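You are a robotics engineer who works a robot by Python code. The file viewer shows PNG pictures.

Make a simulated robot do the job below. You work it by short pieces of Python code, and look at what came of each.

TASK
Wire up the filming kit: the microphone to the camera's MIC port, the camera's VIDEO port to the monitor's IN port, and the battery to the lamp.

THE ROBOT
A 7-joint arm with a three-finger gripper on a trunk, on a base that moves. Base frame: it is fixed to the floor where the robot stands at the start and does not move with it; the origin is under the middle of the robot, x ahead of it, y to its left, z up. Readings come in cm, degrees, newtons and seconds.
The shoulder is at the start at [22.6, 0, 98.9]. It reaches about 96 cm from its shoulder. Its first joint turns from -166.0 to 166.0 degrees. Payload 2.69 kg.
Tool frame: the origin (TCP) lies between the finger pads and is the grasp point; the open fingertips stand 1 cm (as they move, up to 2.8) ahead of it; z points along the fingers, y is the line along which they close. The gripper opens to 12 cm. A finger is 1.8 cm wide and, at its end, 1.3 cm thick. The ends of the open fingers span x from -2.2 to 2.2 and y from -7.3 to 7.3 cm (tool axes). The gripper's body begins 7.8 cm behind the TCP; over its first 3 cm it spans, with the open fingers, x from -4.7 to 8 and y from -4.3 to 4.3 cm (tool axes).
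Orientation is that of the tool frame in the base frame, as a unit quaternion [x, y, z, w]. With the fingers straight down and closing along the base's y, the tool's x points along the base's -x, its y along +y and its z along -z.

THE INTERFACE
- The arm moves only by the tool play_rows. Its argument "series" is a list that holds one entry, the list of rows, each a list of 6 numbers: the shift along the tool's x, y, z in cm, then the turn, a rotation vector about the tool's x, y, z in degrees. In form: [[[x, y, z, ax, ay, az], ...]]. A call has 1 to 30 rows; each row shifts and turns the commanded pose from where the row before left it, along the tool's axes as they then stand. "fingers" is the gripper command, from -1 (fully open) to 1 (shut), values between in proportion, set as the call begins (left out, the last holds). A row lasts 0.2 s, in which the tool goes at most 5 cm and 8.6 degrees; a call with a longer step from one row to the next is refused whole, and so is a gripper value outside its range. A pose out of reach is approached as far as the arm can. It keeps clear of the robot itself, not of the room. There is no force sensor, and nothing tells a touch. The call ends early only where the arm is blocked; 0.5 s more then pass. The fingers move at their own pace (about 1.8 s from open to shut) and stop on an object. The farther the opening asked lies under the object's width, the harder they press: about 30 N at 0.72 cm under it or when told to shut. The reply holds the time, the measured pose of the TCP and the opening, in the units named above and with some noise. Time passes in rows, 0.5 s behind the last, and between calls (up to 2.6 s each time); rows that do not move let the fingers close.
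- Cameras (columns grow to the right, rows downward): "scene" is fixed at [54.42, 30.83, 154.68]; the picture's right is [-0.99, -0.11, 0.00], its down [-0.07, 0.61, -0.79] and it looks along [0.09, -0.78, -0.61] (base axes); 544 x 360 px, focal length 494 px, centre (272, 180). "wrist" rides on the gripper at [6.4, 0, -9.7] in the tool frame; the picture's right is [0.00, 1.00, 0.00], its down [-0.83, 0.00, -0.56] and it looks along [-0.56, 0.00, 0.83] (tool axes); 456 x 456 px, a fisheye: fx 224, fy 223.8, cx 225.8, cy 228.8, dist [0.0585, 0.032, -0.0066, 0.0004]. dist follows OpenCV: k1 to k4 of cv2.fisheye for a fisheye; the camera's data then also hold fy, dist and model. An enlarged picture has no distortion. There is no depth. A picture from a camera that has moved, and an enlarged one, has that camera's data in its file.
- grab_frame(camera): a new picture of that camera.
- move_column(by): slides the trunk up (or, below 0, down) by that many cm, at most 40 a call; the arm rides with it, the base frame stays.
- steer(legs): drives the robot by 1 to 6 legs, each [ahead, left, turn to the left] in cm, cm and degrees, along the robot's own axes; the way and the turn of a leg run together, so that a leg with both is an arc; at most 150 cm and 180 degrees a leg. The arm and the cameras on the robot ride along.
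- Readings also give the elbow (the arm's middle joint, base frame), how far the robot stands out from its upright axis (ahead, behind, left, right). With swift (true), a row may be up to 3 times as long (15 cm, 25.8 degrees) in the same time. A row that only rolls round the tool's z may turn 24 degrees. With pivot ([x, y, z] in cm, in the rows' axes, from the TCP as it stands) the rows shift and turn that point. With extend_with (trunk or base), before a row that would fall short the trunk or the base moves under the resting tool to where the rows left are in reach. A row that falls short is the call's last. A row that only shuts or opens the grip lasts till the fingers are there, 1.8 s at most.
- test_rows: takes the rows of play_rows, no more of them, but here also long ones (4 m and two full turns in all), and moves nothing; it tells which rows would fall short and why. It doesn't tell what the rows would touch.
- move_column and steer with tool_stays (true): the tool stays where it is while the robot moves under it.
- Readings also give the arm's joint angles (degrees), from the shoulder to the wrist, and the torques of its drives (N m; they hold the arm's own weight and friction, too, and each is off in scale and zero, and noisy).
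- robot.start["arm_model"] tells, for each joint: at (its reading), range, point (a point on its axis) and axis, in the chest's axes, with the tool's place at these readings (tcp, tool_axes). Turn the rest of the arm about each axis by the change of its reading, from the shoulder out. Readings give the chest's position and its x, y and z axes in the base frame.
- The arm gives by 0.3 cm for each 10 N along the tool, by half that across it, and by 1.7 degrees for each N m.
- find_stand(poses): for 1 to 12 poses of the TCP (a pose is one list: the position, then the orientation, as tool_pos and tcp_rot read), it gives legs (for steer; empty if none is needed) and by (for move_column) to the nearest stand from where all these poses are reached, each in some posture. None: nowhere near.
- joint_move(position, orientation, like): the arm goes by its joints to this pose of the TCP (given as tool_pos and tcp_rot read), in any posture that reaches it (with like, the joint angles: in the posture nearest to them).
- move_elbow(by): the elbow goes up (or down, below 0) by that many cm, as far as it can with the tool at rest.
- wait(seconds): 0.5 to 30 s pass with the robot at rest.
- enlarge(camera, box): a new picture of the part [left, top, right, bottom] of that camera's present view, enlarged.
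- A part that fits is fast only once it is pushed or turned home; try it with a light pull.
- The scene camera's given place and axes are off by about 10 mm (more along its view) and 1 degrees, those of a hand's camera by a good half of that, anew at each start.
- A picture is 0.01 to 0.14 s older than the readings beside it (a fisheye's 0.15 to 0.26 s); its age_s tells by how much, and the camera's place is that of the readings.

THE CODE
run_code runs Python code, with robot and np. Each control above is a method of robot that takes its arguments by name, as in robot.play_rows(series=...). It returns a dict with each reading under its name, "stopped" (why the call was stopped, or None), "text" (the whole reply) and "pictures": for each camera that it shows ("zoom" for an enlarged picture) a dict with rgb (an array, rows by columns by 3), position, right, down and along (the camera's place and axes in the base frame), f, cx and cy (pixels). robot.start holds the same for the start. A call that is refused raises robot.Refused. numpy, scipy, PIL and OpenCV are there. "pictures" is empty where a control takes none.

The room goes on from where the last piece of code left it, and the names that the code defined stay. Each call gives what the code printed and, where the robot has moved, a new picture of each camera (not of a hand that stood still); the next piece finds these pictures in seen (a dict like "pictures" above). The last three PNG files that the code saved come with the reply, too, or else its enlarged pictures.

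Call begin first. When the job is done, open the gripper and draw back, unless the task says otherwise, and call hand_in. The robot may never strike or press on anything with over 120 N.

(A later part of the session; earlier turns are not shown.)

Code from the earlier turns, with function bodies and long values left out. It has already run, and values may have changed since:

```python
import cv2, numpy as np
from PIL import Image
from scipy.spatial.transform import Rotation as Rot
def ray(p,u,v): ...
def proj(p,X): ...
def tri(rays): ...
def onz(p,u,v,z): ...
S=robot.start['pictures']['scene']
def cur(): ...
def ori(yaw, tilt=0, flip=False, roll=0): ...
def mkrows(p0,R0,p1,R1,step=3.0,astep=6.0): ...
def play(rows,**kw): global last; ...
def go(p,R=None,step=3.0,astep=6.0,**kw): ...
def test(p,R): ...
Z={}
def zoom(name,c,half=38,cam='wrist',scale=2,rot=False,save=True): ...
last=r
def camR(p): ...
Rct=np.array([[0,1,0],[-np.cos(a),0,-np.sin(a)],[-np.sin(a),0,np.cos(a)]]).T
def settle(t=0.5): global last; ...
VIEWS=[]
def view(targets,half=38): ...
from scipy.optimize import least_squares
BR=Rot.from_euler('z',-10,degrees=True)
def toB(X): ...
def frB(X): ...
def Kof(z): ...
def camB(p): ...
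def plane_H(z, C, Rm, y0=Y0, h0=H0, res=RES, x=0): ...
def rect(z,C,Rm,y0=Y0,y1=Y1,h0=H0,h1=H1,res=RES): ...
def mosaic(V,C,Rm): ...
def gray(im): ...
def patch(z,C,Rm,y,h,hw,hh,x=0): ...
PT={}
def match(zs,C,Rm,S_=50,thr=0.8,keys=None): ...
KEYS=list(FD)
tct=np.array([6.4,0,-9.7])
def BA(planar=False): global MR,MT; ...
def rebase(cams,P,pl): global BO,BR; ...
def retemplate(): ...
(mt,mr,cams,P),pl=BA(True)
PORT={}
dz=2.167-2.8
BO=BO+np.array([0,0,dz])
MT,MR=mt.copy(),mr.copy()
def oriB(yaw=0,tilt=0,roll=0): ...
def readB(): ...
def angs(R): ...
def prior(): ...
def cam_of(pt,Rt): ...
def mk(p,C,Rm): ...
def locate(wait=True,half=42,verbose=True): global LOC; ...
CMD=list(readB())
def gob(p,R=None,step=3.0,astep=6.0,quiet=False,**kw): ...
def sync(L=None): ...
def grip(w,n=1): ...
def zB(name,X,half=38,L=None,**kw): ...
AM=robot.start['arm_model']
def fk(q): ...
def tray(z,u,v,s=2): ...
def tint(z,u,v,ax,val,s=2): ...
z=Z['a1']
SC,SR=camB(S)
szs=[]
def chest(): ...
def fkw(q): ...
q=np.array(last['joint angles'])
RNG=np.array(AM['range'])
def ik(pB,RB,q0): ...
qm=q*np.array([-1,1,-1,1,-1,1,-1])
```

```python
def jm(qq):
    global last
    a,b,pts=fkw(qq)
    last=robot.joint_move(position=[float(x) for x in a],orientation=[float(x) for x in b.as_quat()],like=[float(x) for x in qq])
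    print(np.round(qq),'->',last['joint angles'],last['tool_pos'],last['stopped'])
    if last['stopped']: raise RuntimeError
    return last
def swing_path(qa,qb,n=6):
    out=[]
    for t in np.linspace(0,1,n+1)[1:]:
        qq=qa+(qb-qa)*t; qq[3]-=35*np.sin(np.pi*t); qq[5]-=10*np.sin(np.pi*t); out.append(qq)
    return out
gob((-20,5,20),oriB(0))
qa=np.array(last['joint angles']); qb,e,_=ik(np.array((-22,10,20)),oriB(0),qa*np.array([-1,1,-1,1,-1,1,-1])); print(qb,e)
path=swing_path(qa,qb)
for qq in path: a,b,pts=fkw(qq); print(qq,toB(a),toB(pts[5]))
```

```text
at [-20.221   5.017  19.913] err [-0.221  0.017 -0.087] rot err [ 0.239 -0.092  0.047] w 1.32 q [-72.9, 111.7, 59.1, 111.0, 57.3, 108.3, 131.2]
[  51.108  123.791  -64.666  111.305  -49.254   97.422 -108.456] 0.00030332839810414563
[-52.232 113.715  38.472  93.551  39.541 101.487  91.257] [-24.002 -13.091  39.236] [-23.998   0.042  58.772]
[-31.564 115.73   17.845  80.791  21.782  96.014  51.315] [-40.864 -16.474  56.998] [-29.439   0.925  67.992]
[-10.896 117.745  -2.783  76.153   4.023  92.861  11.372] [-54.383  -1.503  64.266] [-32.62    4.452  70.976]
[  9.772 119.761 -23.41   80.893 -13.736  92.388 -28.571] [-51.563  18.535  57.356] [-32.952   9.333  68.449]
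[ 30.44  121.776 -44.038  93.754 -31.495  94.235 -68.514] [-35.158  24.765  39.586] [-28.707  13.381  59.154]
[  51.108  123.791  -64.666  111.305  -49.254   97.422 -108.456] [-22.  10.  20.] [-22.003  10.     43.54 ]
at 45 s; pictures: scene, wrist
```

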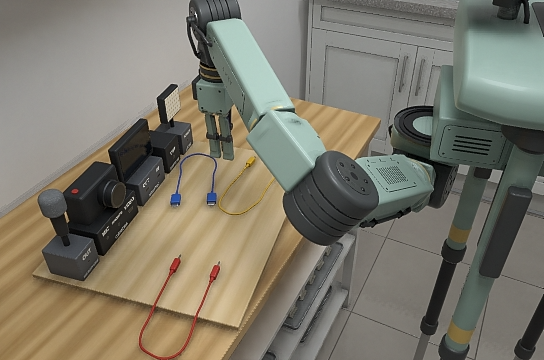

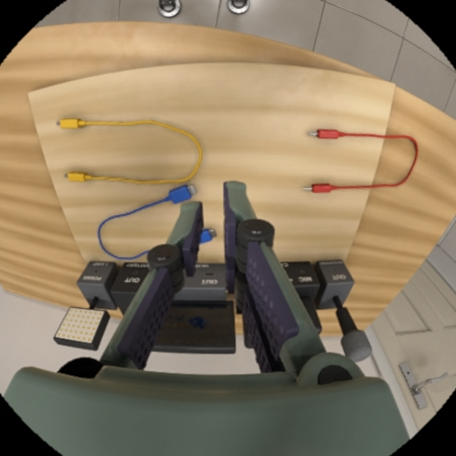

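```python
def swing_path(qa,qb,n=8):
    out=[]
    for t in np.linspace(0,1,n+1)[1:]:
        qq=qa+(qb-qa)*t; qq[3]-=60*np.sin(np.pi*t); qq[5]-=10*np.sin(np.pi*t); qq[1]-=8*np.sin(np.pi*t); out.append(qq)
    return out
path=swing_path(qa,qb)
for qq in path: a,b,pts=fkw(qq); print(toB(a),toB(pts[5]))
ok=all(toB(fkw(qq)[0])[2]>19 for qq in path)
if ok:
    for qq in path: jm(qq)
    CMD[:]=readB(); locate(); sync()
```

```text
[-17.301  -5.977  36.822] [-18.661   7.42   56.13 ]
[-21.427  -9.637  53.822] [-16.464  11.772  62.258]
[-27.468  -5.458  65.627] [-12.519  12.58   63.334]
[-32.11    3.148  70.276] [-10.207   8.67   63.653]
[-34.001  13.386  67.355] [-12.351   4.46   64.968]
[-31.581  21.746  56.209] [-17.411   4.882  64.51 ]
[-25.539  21.832  38.396] [-20.96    9.046  57.623]
[-22.  10.  20.] [-22.003  10.     43.54 ]
[-57. 110.  44.  88.  44. 103. 101.] -> [-62.9, 115.4, 48.9, 88.3, 37.7, 98.3, 106.6] [73.52, -56.24, 120.55] None
[-42. 109.  28.  69.  31.  99.  71.] -> [-41.8, 109.1, 27.9, 68.6, 30.9, 98.6, 71.2] [68.85, -58.96, 137.57] None
[-26. 109.  13.  56.  17.  95.  41.] -> [-26.3, 108.8, 12.3, 55.9, 17.9, 95.0, 41.1] [63.71, -53.69, 149.2] None
[-11. 110.  -3.  51.   4.  93.  11.] -> [-11.1, 110.0, -2.3, 50.9, 3.6, 93.0, 11.7] [60.67, -44.51, 153.94] None
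[  5. 112. -18.  56.  -9.  92. -19.] -> [3.7, 111.5, -16.9, 55.9, -10.9, 92.4, -17.8] [60.74, -33.96, 150.85] None
[ 20. 115. -34.  69. -23.  93. -49.] -> [19.1, 113.8, -32.2, 69.7, -24.4, 93.1, -47.1] [64.56, -26.31, 139.66] None
[ 36. 119. -49.  88. -36.  95. -78.] -> [34.2, 118.1, -48.3, 88.0, -37.4, 96.0, -77.3] [70.84, -27.16, 122.08] None
[  51.  124.  -65.  111.  -49.   97. -108.] -> [47.1, 117.1, -61.7, 111.3, -53.6, 103.1, -103.9] [72.05, -39.48, 103.58] None
LOC [-21.855  10.01   20.05 ] [0.329 0.045 0.1  ] n 11 rms 0.73 corr [ 0.023 -0.003 -0.07 ] sd [0.023 0.027 0.028] cmd diff [ 0.066 -0.109  0.087] [ 0.1   -0.045  0.053]
at 56 s; pictures: scene, wrist, 179_zoom.png, 180_zoom.png, 181_zoom.png
```

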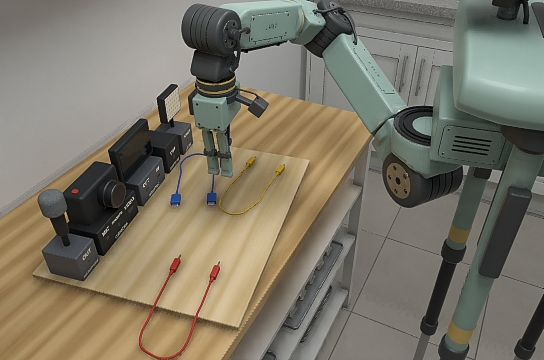

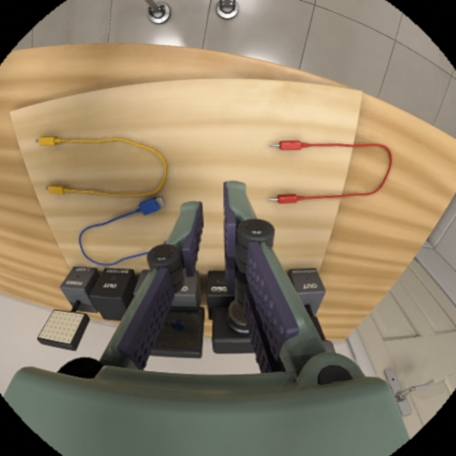

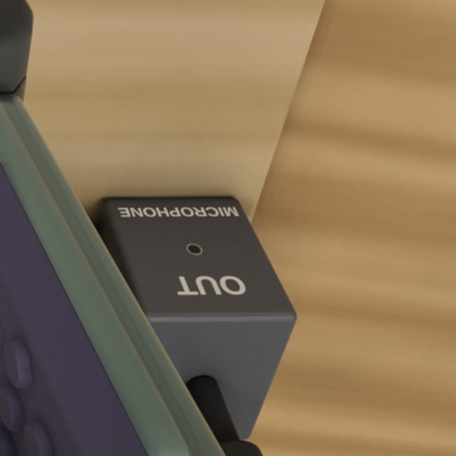

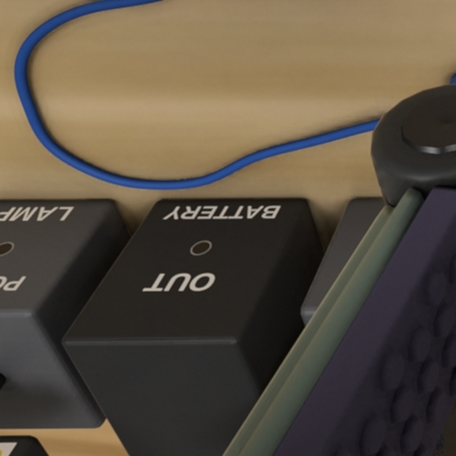

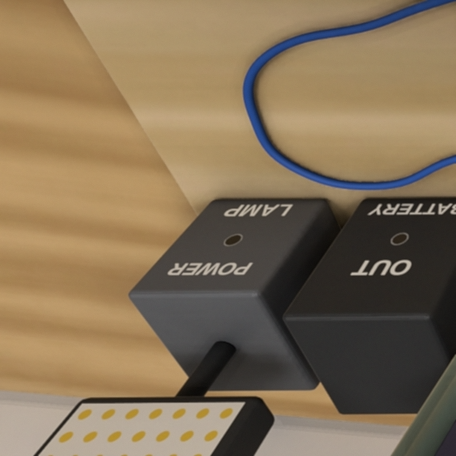

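```python
SC,SR=camB(S); SC0,SR0=SC.copy(),SR.copy()
szs=[]
for k in ['micP','cmP','viP','moP','miP','baP','laP']:
    c=proj(mk(S,SC+[0,1.2,1.8],SR),PT[k]); szs.append(zoom('tmp',c,30,cam='scene',save=False))
sobs=match(szs,SC+[0,1.2,1.8],SR,35,0.7); print(list(sobs))
def scene_fit(sobs,extra=[]):
    Pk=np.array([PT[k] for k in sobs]+[e[0] for e in extra]); D=np.array(list(sobs.values())+[e[1] for e in extra])
    def res(x):
        d=(Pk-SC0-x[:3])@(Rot.from_rotvec(x[3:]).as_matrix()@SR0); d/=np.linalg.norm(d,axis=1)[:,None]
        return np.r_[(d-D)[:,:2].ravel()/0.0001,x[:3]/1.2,x[3:]/0.02]
    s=least_squares(res,np.zeros(6),loss='soft_l1',x_scale='jac'); print(s.x,s.fun[:-6].std(),np.sqrt(np.diag(np.linalg.inv(s.jac.T@s.jac))))
    return SC0+s.x[:3],Rot.from_rotvec(s.x[3:]).as_matrix()@SR0
SC,SR=scene_fit(sobs); sobs=match(szs,SC,SR,8,0.8); SC,SR=scene_fit(sobs)
SB=mk(S,SC,SR); print(SC)
def zS(name,X,half=30,**kw):
    z=mk(zoom(name,proj(SB,X),half,cam='scene',**kw),SC,SR); Z[name]=z; return z
rA=onz(LOC['full'],286,199,0.65); rB=onz(LOC['full'],290,146,0.65); print(rA,rB,onz(SB,176,264,0.65),onz(SB,215,272,0.65))
grip(5)
RV=[]
for p,R in [((-16.5,20,7),oriB(0,0)),((-19,19,8),oriB(-45,0)),((-17,20,8),oriB(-90,0))]:
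    gob(p,R); locate(); RV.append(zB('r%d'%len(RV),rA+[0,-0.3,0],42))
```

```text
['micT', 'micP', 'micL1', 'micL2', 'cmT', 'cmP', 'phT', 'phP', 'viT', 'camL1', 'camL2']
[ 0.334  1.233 -0.367 -0.008 -0.009 -0.   ] 0.3994094333381701 [0.236 0.125 0.222 0.002 0.002 0.001]
[ 0.411  1.248 -0.431 -0.009 -0.009 -0.   ] 0.3133286955256379 [0.146 0.032 0.137 0.001 0.002 0.001]
[-52.037  77.111  70.632]
[-14.786  19.769   0.65 ] [-22.646  19.4     0.65 ] [-14.847  19.905   0.65 ] [-22.776  19.641   0.65 ]
grip 5 -> 5.03
at [-16.311  19.917   6.803] err [ 0.189 -0.083 -0.197] rot err [-0.386  0.424 -0.42 ] w 5.03 q [28.1, 108.5, -81.0, 106.4, -69.4, 93.4, -98.5]
LOC [-16.268  19.902   6.854] [-0.175 -0.19  -0.198] n 14 rms 0.43 corr [ 0.013  0.017 -0.007] sd [0.009 0.008 0.018] cmd diff [ 0.232 -0.098 -0.146] [-0.198  0.19  -0.175]
at [-18.956  18.892   7.993] err [ 0.044 -0.108 -0.007] rot err [-0.405  0.244 -0.375] w 5.03 q [30.9, 110.2, -78.6, 111.5, -66.9, 93.0, -50.7]
LOC [-18.977  19.01    7.968] [-45.158   0.186  -0.18 ] n 13 rms 0.5 corr [ 0.044  0.09  -0.015] sd [0.01  0.008 0.023] cmd diff [ 0.023  0.01  -0.032] [-0.259 -0.004 -0.158]
at [-16.961  20.067   7.643] err [ 0.039  0.067 -0.357] rot err [-0.146 -0.177 -0.365] w 5.03 q [28.4, 109.1, -79.8, 107.2, -68.7, 93.7, -7.6]
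LOC [-16.868  20.083   7.784] [-90.126   0.169   0.067] n 12 rms 0.59 corr [0.039 0.029 0.074] sd [0.014 0.006 0.022] cmd diff [ 0.132  0.083 -0.216] [-0.169 -0.067 -0.126]
at 64 s; pictures: scene, wrist, r0.png, r1.png, r2.png
```

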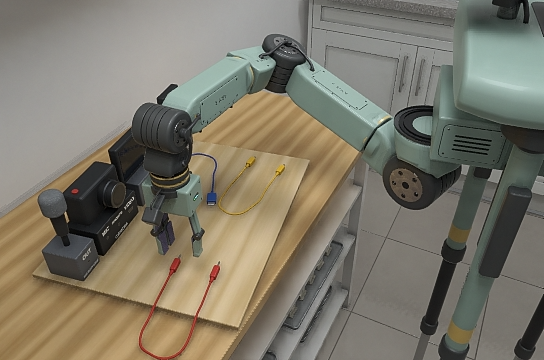

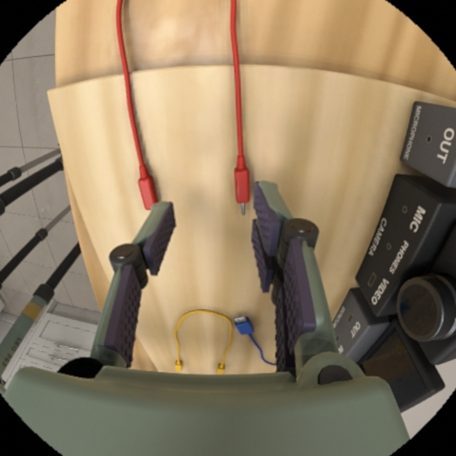

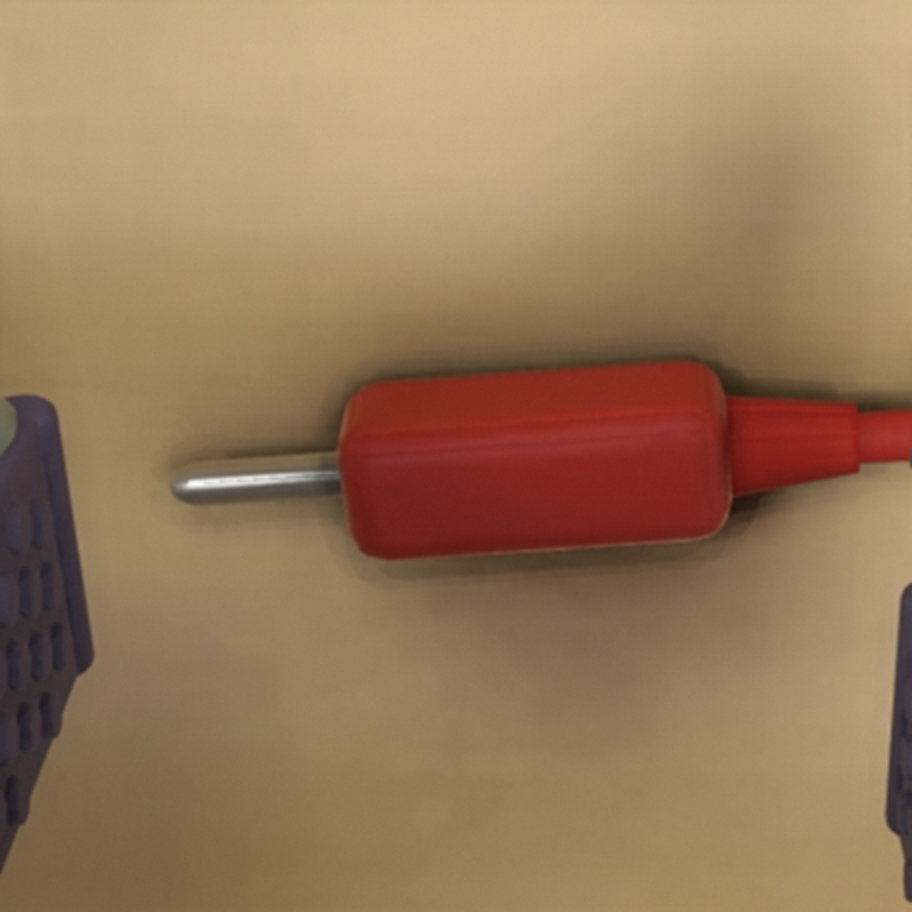

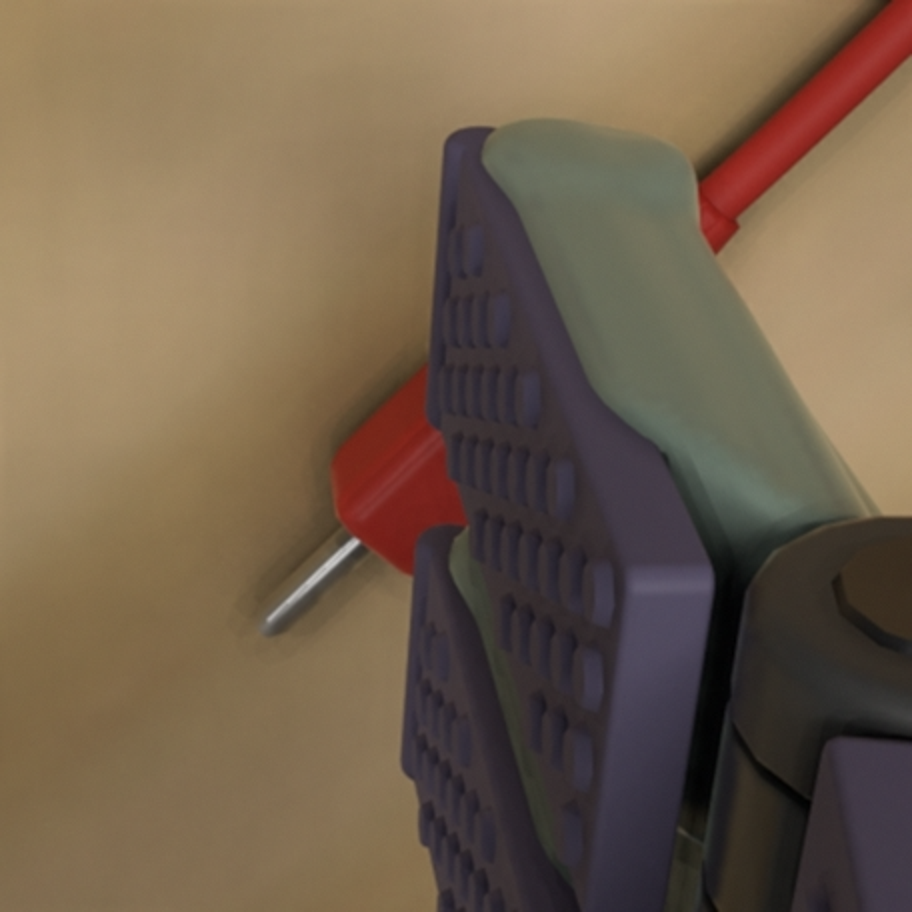

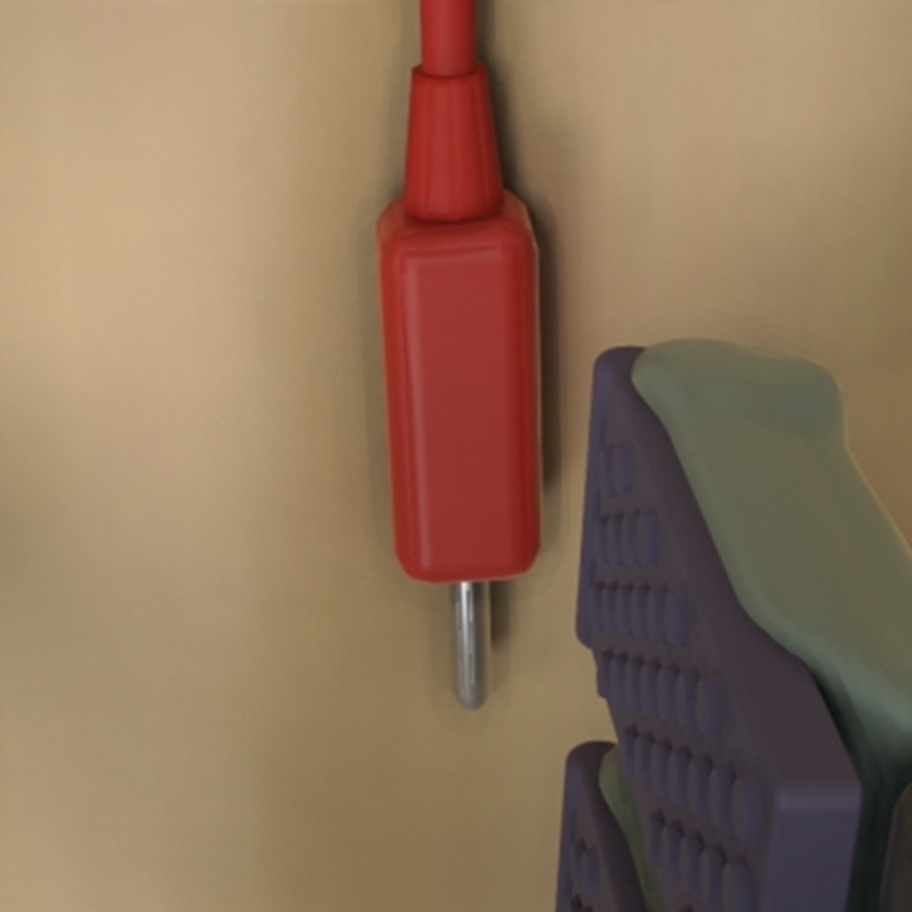

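```python
from scipy.spatial import ConvexHull
from scipy.ndimage import map_coordinates
from matplotlib.path import Path
def _sph(n=9):
    a=np.linspace(0,np.pi/2,n); A,B=np.meshgrid(a,a)
    return np.unique(np.round(np.stack([np.cos(A)*np.cos(B),np.sin(A)*np.cos(B),np.sin(B)],-1).reshape(-1,3),6),axis=0)
SPH=_sph(7); SG=np.array([[i,j,k] for i in(-1,1) for j in(-1,1) for k in(-1,1)])
def ring(x,r,n=24):
    a=np.linspace(0,2*np.pi,n,endpoint=False); return np.stack([np.full(n,x),r*np.cos(a),r*np.sin(a)],-1)
def parts(D):
    h=np.array([D['L'],D['W'],D['H']])/2-D['r']
    body=np.concatenate([(h+SPH*D['r'])*s for s in SG])-[D['L']/2,0,0]
    boot=np.concatenate([ring(-D['L'],D['b1']),ring(-D['L']-D['Lb'],D['b2'])])
    if 'pw' in D:
        sq=lambda x,c:np.array([[x,i*(D['pw']/2-c),j*(D['ph']/2-c)] for i in(-1,1) for j in(-1,1)])
        pin=np.concatenate([sq(0,0),sq(D['Lp']-D['cl'],0),sq(D['Lp'],D['cr'])])
    else:
        pin=np.concatenate([ring(0,D['rp']),ring(D['Lp']-D['cl'],D['rp']),ring(D['Lp'],D['rp']-D['cr'])])
    return [body,boot,pin]
def pproj(z,X):
    d=X-z['position']; zz=d@z['along']
    return np.stack([z['cx']+z['f']*(d@z['right'])/zz,z['cy']+z['f']*(d@z['down'])/zz],-1)
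def pose_of(x): # x,y,z,yaw,pitch(up +),roll
    return np.array(x[:3]),Rot.from_euler('ZYX',[x[3],-x[4],x[5]],degrees=True)
def x_of(p,R):
    e=R.as_euler('ZYX',degrees=True); return np.r_[p,e[0],-e[1],e[2]]
def colscore(im,col):
    im=im.astype(np.float32); r,g,b=im[...,0],im[...,1],im[...,2]; s=r+g+b+20
    if col=='red': return (r-1.5*g)/s*2
    if col=='blue': return (b-0.5*(r+g)*1.2)/s*2
    if col=='yellow': return (0.5*(r+g)-1.6*b)/s*2
def finger_boxes(w,p,R):
    out=[]
    for xc,sg in((0,-1),(1.3,1),(-1.3,1)):
        c=np.array([[xc+i*0.92,sg*(w/2+j),k] for i in(-1,1) for j in(-0.02,1.3) for k in(-2.2,2.6)]); out.append(p+R.apply(c))
    return out
def hull2(P): return P[ConvexHull(P).vertices]
def samples(z,x,D,step=4,use=(0,1)):
    p,R=pose_of(x); hs=[hull2(pproj(z,p+R.apply(P))) for P in parts(D)]
    cab=hull2(pproj(z,p+R.apply(np.concatenate([ring(-D['L']-D['Lb'],0.24),ring(-D['L']-D['Lb']-3,0.3)]))))
    out=[]
    for i in use:
        h=hs[i]; e=np.roll(h,-1,0)-h; l=np.linalg.norm(e,axis=1); cs=np.r_[0,np.cumsum(l)]
        t=np.arange(0,cs[-1],step); j=np.searchsorted(cs,t,'right')-1
        P=h[j]+e[j]*((t-cs[j])/l[j])[:,None]; N=np.stack([e[j,1],-e[j,0]],-1)/l[j][:,None]
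        ok=np.ones(len(P),bool)
        for k in range(3):
            if k!=i and not(i==0 and k==2): ok&=~Path(hs[k]).contains_points(P+3*N)&~Path(hs[k]).contains_points(P-1*N)
        ok&=~Path(cab).contains_points(P+2*N)
        for b in z.get('occ',[]):
            ok&=~Path(hull2(pproj(z,b))).contains_points(P)
        out+=[(i,P[k],N[k]) for k in np.where(ok)[0]]
    return out,hs
def edges(z,x,D,col,rng):
    sc=cv2.GaussianBlur(colscore(z['rgb'],col),(0,0),0.8); Hh,Ww=sc.shape
    sm,hs=samples(z,x,D); E=[]
    t=np.arange(-rng-4,rng+4.01,0.25)
    imf=cv2.GaussianBlur(z['rgb'].astype(np.float32),(0,0),0.6)
    for i,P,N in sm:
        Q=P+t[:,None]*N
        if Q.min()<1 or Q[:,0].max()>Ww-2 or Q[:,1].max()>Hh-2: continue
        v=map_coordinates(sc,[Q[:,1],Q[:,0]],order=1); g=v[:-16]-v[16:]; j=g.argmax()
        if g[j]<0.13 or j<8 or j>len(g)-9 or v[j]<0.1: continue
        # refine: half-way point in RGB
        c=np.stack([map_coordinates(imf[...,k],[Q[j-4:j+21,1],Q[j-4:j+21,0]],order=1) for k in range(3)],-1)
        dv=c[-1]-c[0]; a=np.clip((c-c[0])@dv/(dv@dv),0,1)
        te=t[j-4]+0.25*((1-a).sum()-0.5)
        E.append((i,P+te*N,N))
    return E
def sdist(h,P):
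    e=np.roll(h,-1,0)-h; l=np.linalg.norm(e,axis=1); N=np.stack([e[:,1],-e[:,0]],-1)/l[:,None]
    return ((P[:,None,:]-h[None])*N[None]).sum(-1).max(1)
def fitplug(zs,x0,D,col,free=(),sig=(1,1,1,20,20,20),xp=None,rngs=(14,8,5,5),pts=(),verbose=True):
    x=np.array(x0,float); D=dict(D); xp=np.array(x0 if xp is None else xp,float); D0=dict(D)
    for rng in rngs:
        Es=[edges(z,x,D,col,rng) for z in zs]
        G=[[np.array([e[1] for e in E if e[0]==i]).reshape(-1,2) for i in(0,1)] for E in Es]
        def res(v):
            Dv=dict(D); Dv.update(zip(free,v[6:])); p,R=pose_of(v[:6]); PP=[p+R.apply(P) for P in parts(Dv)[:2]]; r=[]
            for z,g in zip(zs,G):
                for i in(0,1):
                    if len(g[i]): r.append(sdist(hull2(pproj(z,PP[i])),g[i])/1.0)
            for z,uv,X in pts:
                X=np.array([Dv['Lp']-0.05,0,0]) if X is None else np.array(X)
                r.append((pproj(z,p+R.apply(X))-((np.array(uv)+0.5)/2-0.5))/0.7)
            return np.concatenate(r+[(v[:6]-xp)/sig,(v[6:]-[D0[k] for k in free])/0.2])
        s=least_squares(res,np.r_[x,[D[k] for k in free]],loss='cauchy' if rng<10 else 'soft_l1',f_scale=1.0,x_scale='jac',diff_step=None,max_nfev=25)
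        x=s.x[:6]; D.update(zip(free,map(float,s.x[6:])))
    sd=np.sqrt(np.diag(np.linalg.inv(s.jac.T@s.jac)))
    if verbose: print('plug',x,'sd',sd[:6],'n',[len(E) for E in Es],'med',round(float(np.median(np.abs(s.fun))),2),{k:round(D[k],3) for k in free})
    fitplug.E=Es
    return x,D
def overlay(name,zs,x,D,Es=None,extra=(),sc=2):
    ims=[]
    for n,z in enumerate(zs):
        im=cv2.resize(z['rgb'],None,fx=sc,fy=sc,interpolation=cv2.INTER_CUBIC).copy(); p,R=pose_of(x)
        f=lambda P:np.round(((P+0.5)*sc-0.5)*16).astype(np.int32)
        for P in parts(D): cv2.polylines(im,[f(hull2(pproj(z,p+R.apply(P))))],True,(0,255,0),1,cv2.LINE_AA,4)
        for P in extra: cv2.polylines(im,[f(pproj(z,P))],True,(0,255,255),1,cv2.LINE_AA,4)
        if Es:
            for e in Es[n]: cv2.circle(im,tuple(int(a) for a in f(e[1])),16,(255,255,255),-1,cv2.LINE_AA,4)
        ims.append(im)
    Hh=max(i.shape[0] for i in ims)
    Image.fromarray(np.hstack([np.pad(i,((0,Hh-i.shape[0]),(0,0),(0,0))) for i in ims])).save(name+'.png')
def z2(z,u,v): return ray(z,(u+0.5)/2-0.5,(v+0.5)/2-0.5)
tip,e=tri([z2(RV[0],173,487),z2(RV[1],264,634),z2(RV[2],472,706)]); print(tip,e)
DR=dict(L=3.0,W=1.2,H=1.2,r=0.2,b1=0.4,b2=0.28,Lb=1.0,rp=0.175,Lp=1.4,cl=0.15,cr=0.1)
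x0=np.r_[tip+[0,1.4,0],-89,0,0]
RV[1]['occ']=finger_boxes(5,RV[1]['p'],RV[1]['R'])
xA,DR=fitplug(RV,x0,DR,'red',free=('L','W','H','r','b1','b2','Lb','Lp'),pts=[(RV[0],(176,487),None),(RV[1],(267,631),None),(RV[2],(472,701),None)])
overlay('o1',[RV[0],RV[2]],xA,DR,[fitplug.E[0],fitplug.E[2]])
```

```text
Traceback (most recent call last):
  File "code22", line 4, in <module>
    from matplotlib.path import Path
ModuleNotFoundError: No module named 'matplotlib'
at 64 s; pictures: none, as the robot has not moved
```

```python
from scipy.spatial import ConvexHull
from scipy.ndimage import map_coordinates
def sdist(h,P):
    e=np.roll(h,-1,0)-h; l=np.linalg.norm(e,axis=1); N=np.stack([e[:,1],-e[:,0]],-1)/l[:,None]
    return ((P[:,None,:]-h[None])*N[None]).sum(-1).max(1)
def _sph(n=9):
    a=np.linspace(0,np.pi/2,n); A,B=np.meshgrid(a,a)
    return np.unique(np.round(np.stack([np.cos(A)*np.cos(B),np.sin(A)*np.cos(B),np.sin(B)],-1).reshape(-1,3),6),axis=0)
SPH=_sph(7); SG=np.array([[i,j,k] for i in(-1,1) for j in(-1,1) for k in(-1,1)])
def ring(x,r,n=24):
    a=np.linspace(0,2*np.pi,n,endpoint=False); return np.stack([np.full(n,x),r*np.cos(a),r*np.sin(a)],-1)
def parts(D):
    h=np.array([D['L'],D['W'],D['H']])/2-D['r']
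    body=np.concatenate([(h+SPH*D['r'])*s for s in SG])-[D['L']/2,0,0]
    boot=np.concatenate([ring(-D['L'],D['b1']),ring(-D['L']-D['Lb'],D['b2'])])
    if 'pw' in D:
        sq=lambda x,c:np.array([[x,i*(D['pw']/2-c),j*(D['ph']/2-c)] for i in(-1,1) for j in(-1,1)])
        pin=np.concatenate([sq(0,0),sq(D['Lp']-D['cl'],0),sq(D['Lp'],D['cr'])])
    else:
        pin=np.concatenate([ring(0,D['rp']),ring(D['Lp']-D['cl'],D['rp']),ring(D['Lp'],D['rp']-D['cr'])])
    return [body,boot,pin]
def pproj(z,X):
    d=X-z['position']; zz=d@z['along']
    return np.stack([z['cx']+z['f']*(d@z['right'])/zz,z['cy']+z['f']*(d@z['down'])/zz],-1)
def pose_of(x): # x,y,z,yaw,pitch(up +),roll
    return np.array(x[:3]),Rot.from_euler('ZYX',[x[3],-x[4],x[5]],degrees=True)
def x_of(p,R):
    e=R.as_euler('ZYX',degrees=True); return np.r_[p,e[0],-e[1],e[2]]
def colscore(im,col):
    im=im.astype(np.float32); r,g,b=im[...,0],im[...,1],im[...,2]; s=r+g+b+20
    if col=='red': return (r-1.5*g)/s*2
    if col=='blue': return (b-0.5*(r+g)*1.2)/s*2
    if col=='yellow': return (0.5*(r+g)-1.6*b)/s*2
def finger_boxes(w,p,R):
    out=[]
    for xc,sg in((0,-1),(1.3,1),(-1.3,1)):
        c=np.array([[xc+i*0.92,sg*(w/2+j),k] for i in(-1,1) for j in(-0.02,1.3) for k in(-2.2,2.6)]); out.append(p+R.apply(c))
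    return out
def hull2(P): return P[ConvexHull(P).vertices]
def samples(z,x,D,step=4,use=(0,1)):
    p,R=pose_of(x); hs=[hull2(pproj(z,p+R.apply(P))) for P in parts(D)]
    cab=hull2(pproj(z,p+R.apply(np.concatenate([ring(-D['L']-D['Lb'],0.24),ring(-D['L']-D['Lb']-3,0.3)]))))
    out=[]
    for i in use:
        h=hs[i]; e=np.roll(h,-1,0)-h; l=np.linalg.norm(e,axis=1); cs=np.r_[0,np.cumsum(l)]
        t=np.arange(0,cs[-1]-1e-6,step); j=np.searchsorted(cs,t,'right')-1
        P=h[j]+e[j]*((t-cs[j])/l[j])[:,None]; N=np.stack([e[j,1],-e[j,0]],-1)/l[j][:,None]
        ok=np.ones(len(P),bool)
        for k in range(3):
            if k!=i and not(i==0 and k==2): ok&=(sdist(hs[k],P+3*N)>0)&(sdist(hs[k],P-N)>0)
        ok&=sdist(cab,P+2*N)>0
        for b in z.get('occ',[]):
            ok&=sdist(hull2(pproj(z,b)),P)>1
        out+=[(i,P[k],N[k]) for k in np.where(ok)[0]]
    return out,hs
def edges(z,x,D,col,rng):
    sc=cv2.GaussianBlur(colscore(z['rgb'],col),(0,0),0.8); Hh,Ww=sc.shape
    sm,hs=samples(z,x,D); E=[]
    t=np.arange(-rng-4,rng+4.01,0.25)
    imf=cv2.GaussianBlur(z['rgb'].astype(np.float32),(0,0),0.6)
    for i,P,N in sm:
        Q=P+t[:,None]*N
        if Q.min()<1 or Q[:,0].max()>Ww-2 or Q[:,1].max()>Hh-2: continue
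        v=map_coordinates(sc,[Q[:,1],Q[:,0]],order=1); g=v[:-16]-v[16:]; j=g.argmax()
        if g[j]<0.13 or j<8 or j>len(g)-9 or v[j]<0.1: continue
        c=np.stack([map_coordinates(imf[...,k],[Q[j-4:j+21,1],Q[j-4:j+21,0]],order=1) for k in range(3)],-1)
        dv=c[-1]-c[0]; a=np.clip((c-c[0])@dv/(dv@dv),0,1)
        te=t[j-4]+0.25*((1-a).sum()-0.5)
        E.append((i,P+te*N,N))
    return E
def fitplug(zs,x0,D,col,free=(),sig=(1,1,1,20,20,20),xp=None,rngs=(14,8,5,5),pts=(),verbose=True):
    x=np.array(x0,float); D=dict(D); xp=np.array(x0 if xp is None else xp,float); D0=dict(D)
    for rng in rngs:
        Es=[edges(z,x,D,col,rng) for z in zs]
        G=[[np.array([e[1] for e in E if e[0]==i]).reshape(-1,2) for i in(0,1)] for E in Es]
        def res(v):
            Dv=dict(D); Dv.update(zip(free,v[6:])); p,R=pose_of(v[:6]); PP=[p+R.apply(P) for P in parts(Dv)[:2]]; r=[]
            for z,g in zip(zs,G):
                for i in(0,1):
                    if len(g[i]): r.append(sdist(hull2(pproj(z,PP[i])),g[i])/1.0)
            for z,uv,X in pts:
                X=np.array([Dv['Lp']-0.05,0,0]) if X is None else np.array(X)
                r.append((pproj(z,p+R.apply(X))-((np.array(uv)+0.5)/2-0.5))/0.7)
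            return np.concatenate(r+[(v[:6]-xp)/sig,(v[6:]-np.array([D0[k] for k in free]))/0.2])
        s=least_squares(res,np.r_[x,[D[k] for k in free]],loss='cauchy' if rng<10 else 'soft_l1',f_scale=1.0,x_scale='jac',max_nfev=25)
        x=s.x[:6]; D.update(zip(free,map(float,s.x[6:])))
    sd=np.sqrt(np.diag(np.linalg.pinv(s.jac.T@s.jac)))
    if verbose: print('plug',x,'sd',sd[:6],'n',[len(E) for E in Es],'med',round(float(np.median(np.abs(s.fun))),2),{k:round(D[k],3) for k in free})
    fitplug.E=Es
    return x,D
def overlay(name,zs,x,D,Es=None,extra=(),sc=2):
    ims=[]
    for n,z in enumerate(zs):
        im=cv2.resize(z['rgb'],None,fx=sc,fy=sc,interpolation=cv2.INTER_CUBIC).copy(); p,R=pose_of(x)
        f=lambda P:np.round(((P+0.5)*sc-0.5)*16).astype(np.int32)
        for P in parts(D): cv2.polylines(im,[f(hull2(pproj(z,p+R.apply(P))))],True,(0,255,0),1,cv2.LINE_AA,4)
        for P in extra: cv2.polylines(im,[f(pproj(z,P))],True,(0,255,255),1,cv2.LINE_AA,4)
        if Es:
            for e in Es[n]: cv2.circle(im,tuple(int(a) for a in f(e[1])),16,(255,255,255),-1,cv2.LINE_AA,4)
        ims.append(im)
    Hh=max(i.shape[0] for i in ims)
    Image.fromarray(np.hstack([np.pad(i,((0,Hh-i.shape[0]),(0,0),(0,0))) for i in ims])).save(name+'.png')
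def z2(z,u,v): return ray(z,(u+0.5)/2-0.5,(v+0.5)/2-0.5)
tip,e=tri([z2(RV[0],173,487),z2(RV[1],264,634),z2(RV[2],472,706)]); print(tip,e)
DR=dict(L=3.0,W=1.2,H=1.2,r=0.2,b1=0.4,b2=0.28,Lb=1.0,rp=0.175,Lp=1.4,cl=0.15,cr=0.1)
x0=np.r_[tip+[0,1.4,0],-89,0,0]
RV[1]['occ']=finger_boxes(5,RV[1]['p'],RV[1]['R'])
xA,DR=fitplug(RV,x0,DR,'red',free=('L','W','H','r','b1','b2','Lb','Lp'),pts=[(RV[0],(176,487),None),(RV[1],(267,631),None),(RV[2],(472,701),None)])
overlay('o1',[RV[0],RV[2]],xA,DR,[fitplug.E[0],fitplug.E[2]])
```

```text
[-14.499  17.173   0.448] [0.017, 0.026, 0.013]
plug [-14.596  18.547   0.378 -86.149  -0.26    1.634] sd [0.005 0.005 0.012 0.094 0.253 0.605] n [153, 36, 148] med 0.22 {'L': 2.962, 'W': 1.154, 'H': 1.189, 'r': 0.274, 'b1': 0.387, 'b2': 0.266, 'Lb': 1.016, 'Lp': 1.416}
at 64 s; pictures: o1.png
```

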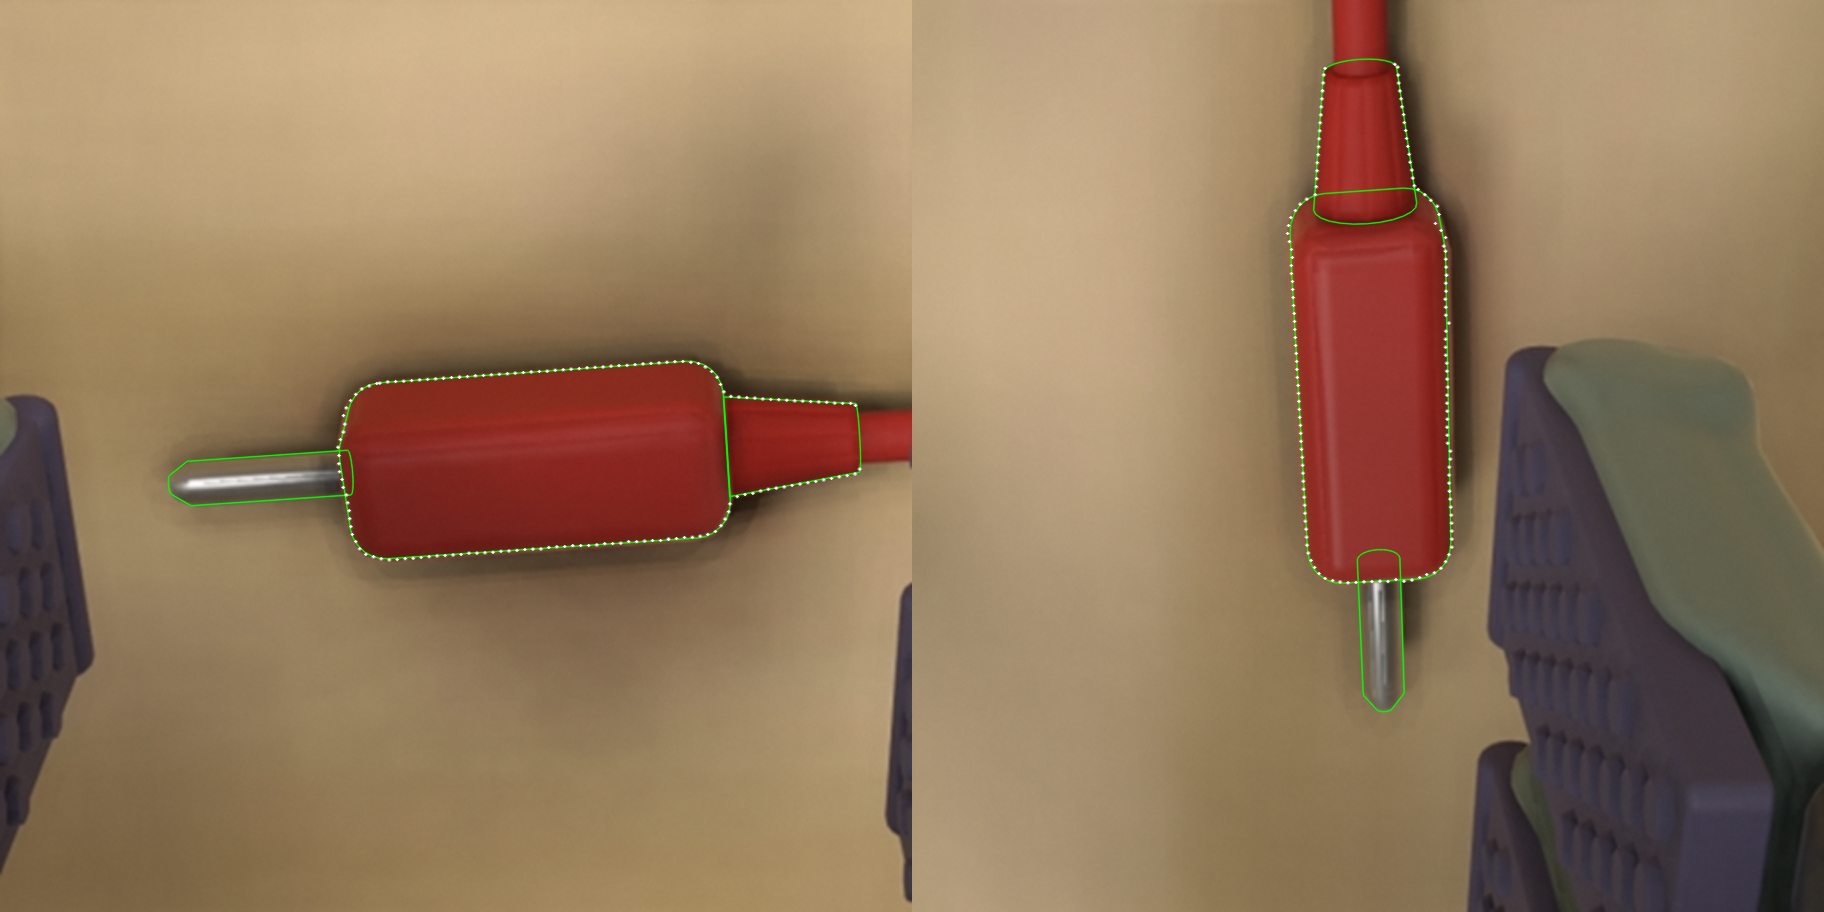

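```python
ZB=-0.2
DR.update(L=2.98,W=1.18,H=1.18,r=0.27,Lp=1.41)
VF=[mk(V['full'],V['C'],V['Rm']) for V in VIEWS]
def onax(p,u,v,ax,val):
    o,d=ray(p,u,v); return o+d*(val-o[ax])/d[ax]
print('mon top L',tri([ray(SB,115,152),ray(VF[0],270,338)]),'mon top R',tri([ray(SB,146.4,119),ray(VF[0],157,337)]))
print('mic head',tri([ray(SB,52,202),ray(VF[5],293,360)]))
print('lens centre',tri([ray(SB,118.5,194.5),ray(VF[5],177,292),ray(LOC['full'],420,308)]))
print('lamp bottom',tri([ray(SB,167,122),ray(VF[11],232,323)]),tri([ray(SB,180,108),ray(VF[11],174,335)]), 'top',onax(SB,163,97,1,-15.3))
print('cam button',tri([ray(SB,75,191),ray(VF[5],231,341)]))
# side (x-z) ortho views of the lens from the present wrist view
zl=zB('a1',(0,13.3,8.5),45)
for vi in (3,5,6,8):
    print(vi,VIEWS[vi]['C'])
zs_=zS('s1',(0,13.3,8.5),28)
print(LOC['C'])
```

```text
mon top L (array([ 3.103,  6.987, 14.513]), [0.123, 0.123]) mon top R (array([ 3.303, -6.399, 14.539]), [0.253, 0.253])
mic head (array([ 3.974, 25.497, 15.871]), [0.137, 0.137])
lens centre (array([-0.486, 13.727,  9.527]), [0.143, 0.058, 0.154])
lamp bottom (array([  3.226, -14.869,   9.246]), [0.025, 0.025]) (array([  3.393, -22.38 ,   8.972]), [0.118, 0.118]) top [  3.521 -15.3    15.779]
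cam button (array([ 4.549, 19.032, 13.363]), [0.043, 0.043])
Traceback (most recent call last):
  File "code24", line 13, in <module>
    zl=zB('a1',(0,13.3,8.5),45)
  File "code16", line 65, in zB
    z=zoom(name,proj(L['full'],X),half,**kw); z=mk(z,L['C'],L['Rm']); z['p']=L['p']; z['R']=L['R']; Z[name]=z; return z
  File "code8", line 5, in zoom
    r=robot.enlarge(camera=cam,box=box)
Refused: 459 is not a number from 0 to 456
at 64 s; pictures: none, as the robot has not moved
```

```python
print('tip at w5',tint(RV[2],597,350,0,2.2),tint(RV[2],578,642,0,0.4))
def zB(name,X,half=38,L=None,**kw):
    L=L or LOC
    c=np.clip(proj(L['full'],X),half+1,455-half)
    z=zoom(name,c,half,**kw); z=mk(z,L['C'],L['Rm']); z['p']=L['p']; z['R']=L['R']; Z[name]=z; return z
def grasp_pose(x,t=5,back=0.15,clear=0.1,tipz=2.6):
    tr=np.radians(t); Ry=Rot.from_euler('z',x[3],degrees=True)
    px=-back-2.2*np.cos(tr)-tipz*np.sin(tr); pz=ZB+clear+2.2*np.sin(tr)+tipz*np.cos(tr)
    p=np.array([x[0],x[1],0])+Ry.apply([px,0,0])+[0,0,pz]
    return p,oriB(x[3],t)
def servo(p,R,n=3,tol=0.03,atol=0.25,**kw):
    for i in range(n):
        dp=np.array(p)-LOC['p']; dR=R*LOC['R'].inv()
        if i>0 and np.abs(dp).max()<tol and np.degrees(dR.magnitude())<atol: break
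        gob(CMD[0]+dp,dR*CMD[1],quiet=True,**kw); locate(verbose=False)
    print('servo',LOC['p'],angs(LOC['R']),'err',LOC['p']-p,np.degrees((LOC['R']*R.inv()).as_rotvec()),'n',len(LOC['obs']),'cmd-loc',CMD[0]-LOC['p'])
gp,gR=grasp_pose(xA); print(gp)
grip(2.4)
servo(gp+[0,0,2.0],gR)
za=zB('a1',pose_of(xA)[0]+pose_of(xA)[1].apply([-1.3,0,0]),48)
```

```text
tip at w5 [2.2   2.531 2.531] [0.4   2.524 2.438]
[-14.769  21.109   2.682]
grip 2.4 -> 2.4
servo [-14.842  21.142   4.676] [-86.491   4.899   0.17 ] err [-0.073  0.032 -0.006] [ 0.112 -0.163 -0.342] n 8 cmd-loc [-0.019 -0.004  0.137]
at 69 s; pictures: scene, wrist, a1.png
```

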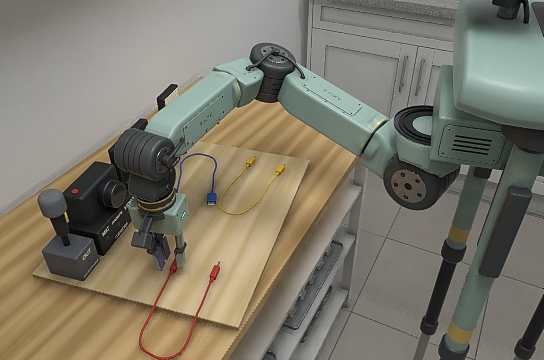

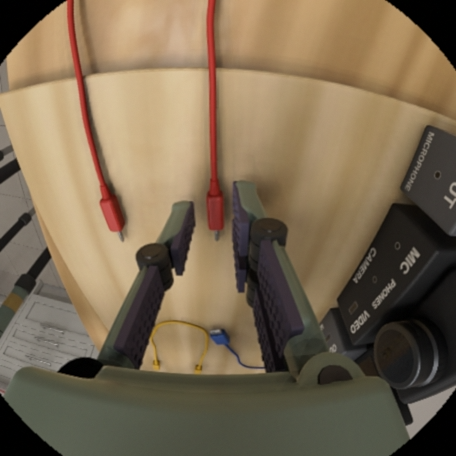

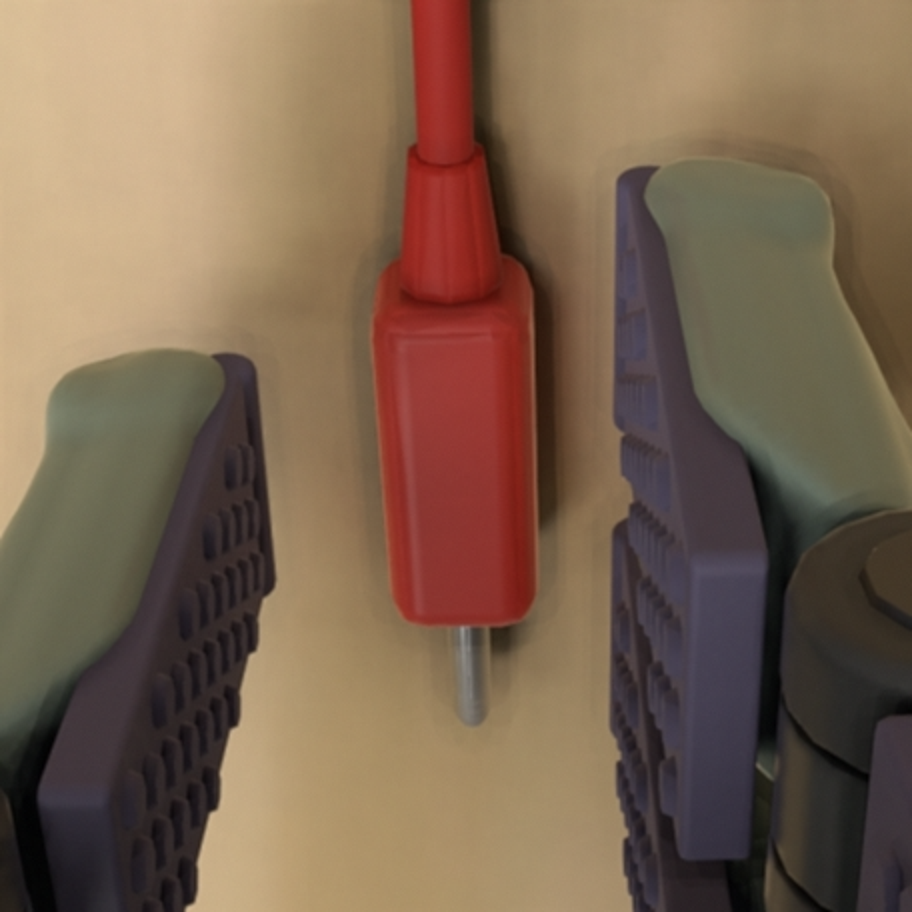

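```python
for n,uv,xv in [('pn',(620,168),2.2),('pnf',(617,431),0.4),('pfn',(614,522),-0.4),('pff',(612,730),-2.2),('sn',(250,355),0.9),('sf',(274,592),-0.9)]:
    print(n,tint(za,*uv,0,xv))
za['occ']=finger_boxes(2.4,za['p'],za['R'])
x1,_=fitplug([za],xA,DR,'red',sig=(1,1,1,20,1,1),rngs=(8,5),pts=[(za,(472,720),None)])
x1,_=fitplug([za]+RV,xA,DR,'red',sig=(1,1,1,20,1,1),rngs=(8,5),pts=[(za,(472,720),None)])
gob(CMD[0]+[0,0,-1.3],step=1); locate()
gob(CMD[0]+(gp+[0,0,0.2]-LOC['p']),step=0.5); locate()
za=zB('a1',pose_of(xA)[0]+pose_of(xA)[1].apply([-1.3,0,0]),48)
zS('s1',xA[:3],20)
```

```text
pn [2.2   1.237 2.591]
pnf [0.4   1.23  2.424]
pfn [-0.4    1.221  2.563]
pff [-2.2    1.222  2.532]
sn [ 0.9   -1.228  2.615]
sf [-0.9   -1.2    2.471]
plug [-14.613  18.369   0.202 -86.301   2.189  -0.541] sd [0.005 0.033 0.039 0.125 0.631 0.666] n [140] med 0.43 {}
plug [-14.585  18.536   0.364 -86.04   -0.394   2.388] sd [0.004 0.004 0.01  0.077 0.206 0.452] n [140, 154, 36, 150] med 0.52 {}
at [-14.846  21.093   3.423] err [ 0.015 -0.044 -0.09 ] rot err [ 0.192 -0.001 -0.258] w 2.4 q [22.9, 107.3, -86.7, 103.4, -73.5, 93.8, -11.7]
LOC [-14.851  21.155   3.358] [-86.521   4.921   0.152] n 7 rms 1.04 corr [-0.04   0.056 -0.033] sd [0.018 0.012 0.023] cmd diff [ 0.011  0.017 -0.155] [-0.026 -0.022 -0.149]
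at [-14.845  21.195   2.773] err [-0.066  0.103 -0.264] rot err [ 0.102  0.069 -0.261] w 2.4 q [22.8, 106.9, -87.2, 103.5, -74.0, 93.4, -11.7]
LOC [-14.766  21.197   2.854] [-86.5     4.915   0.163] n 7 rms 1.2 corr [ 0.119  0.102 -0.035] sd [0.019 0.012 0.023] cmd diff [ 0.013  0.105 -0.183] [-0.019 -0.034 -0.129]
at 71 s; pictures: scene, wrist, a1.png, s1.png
```

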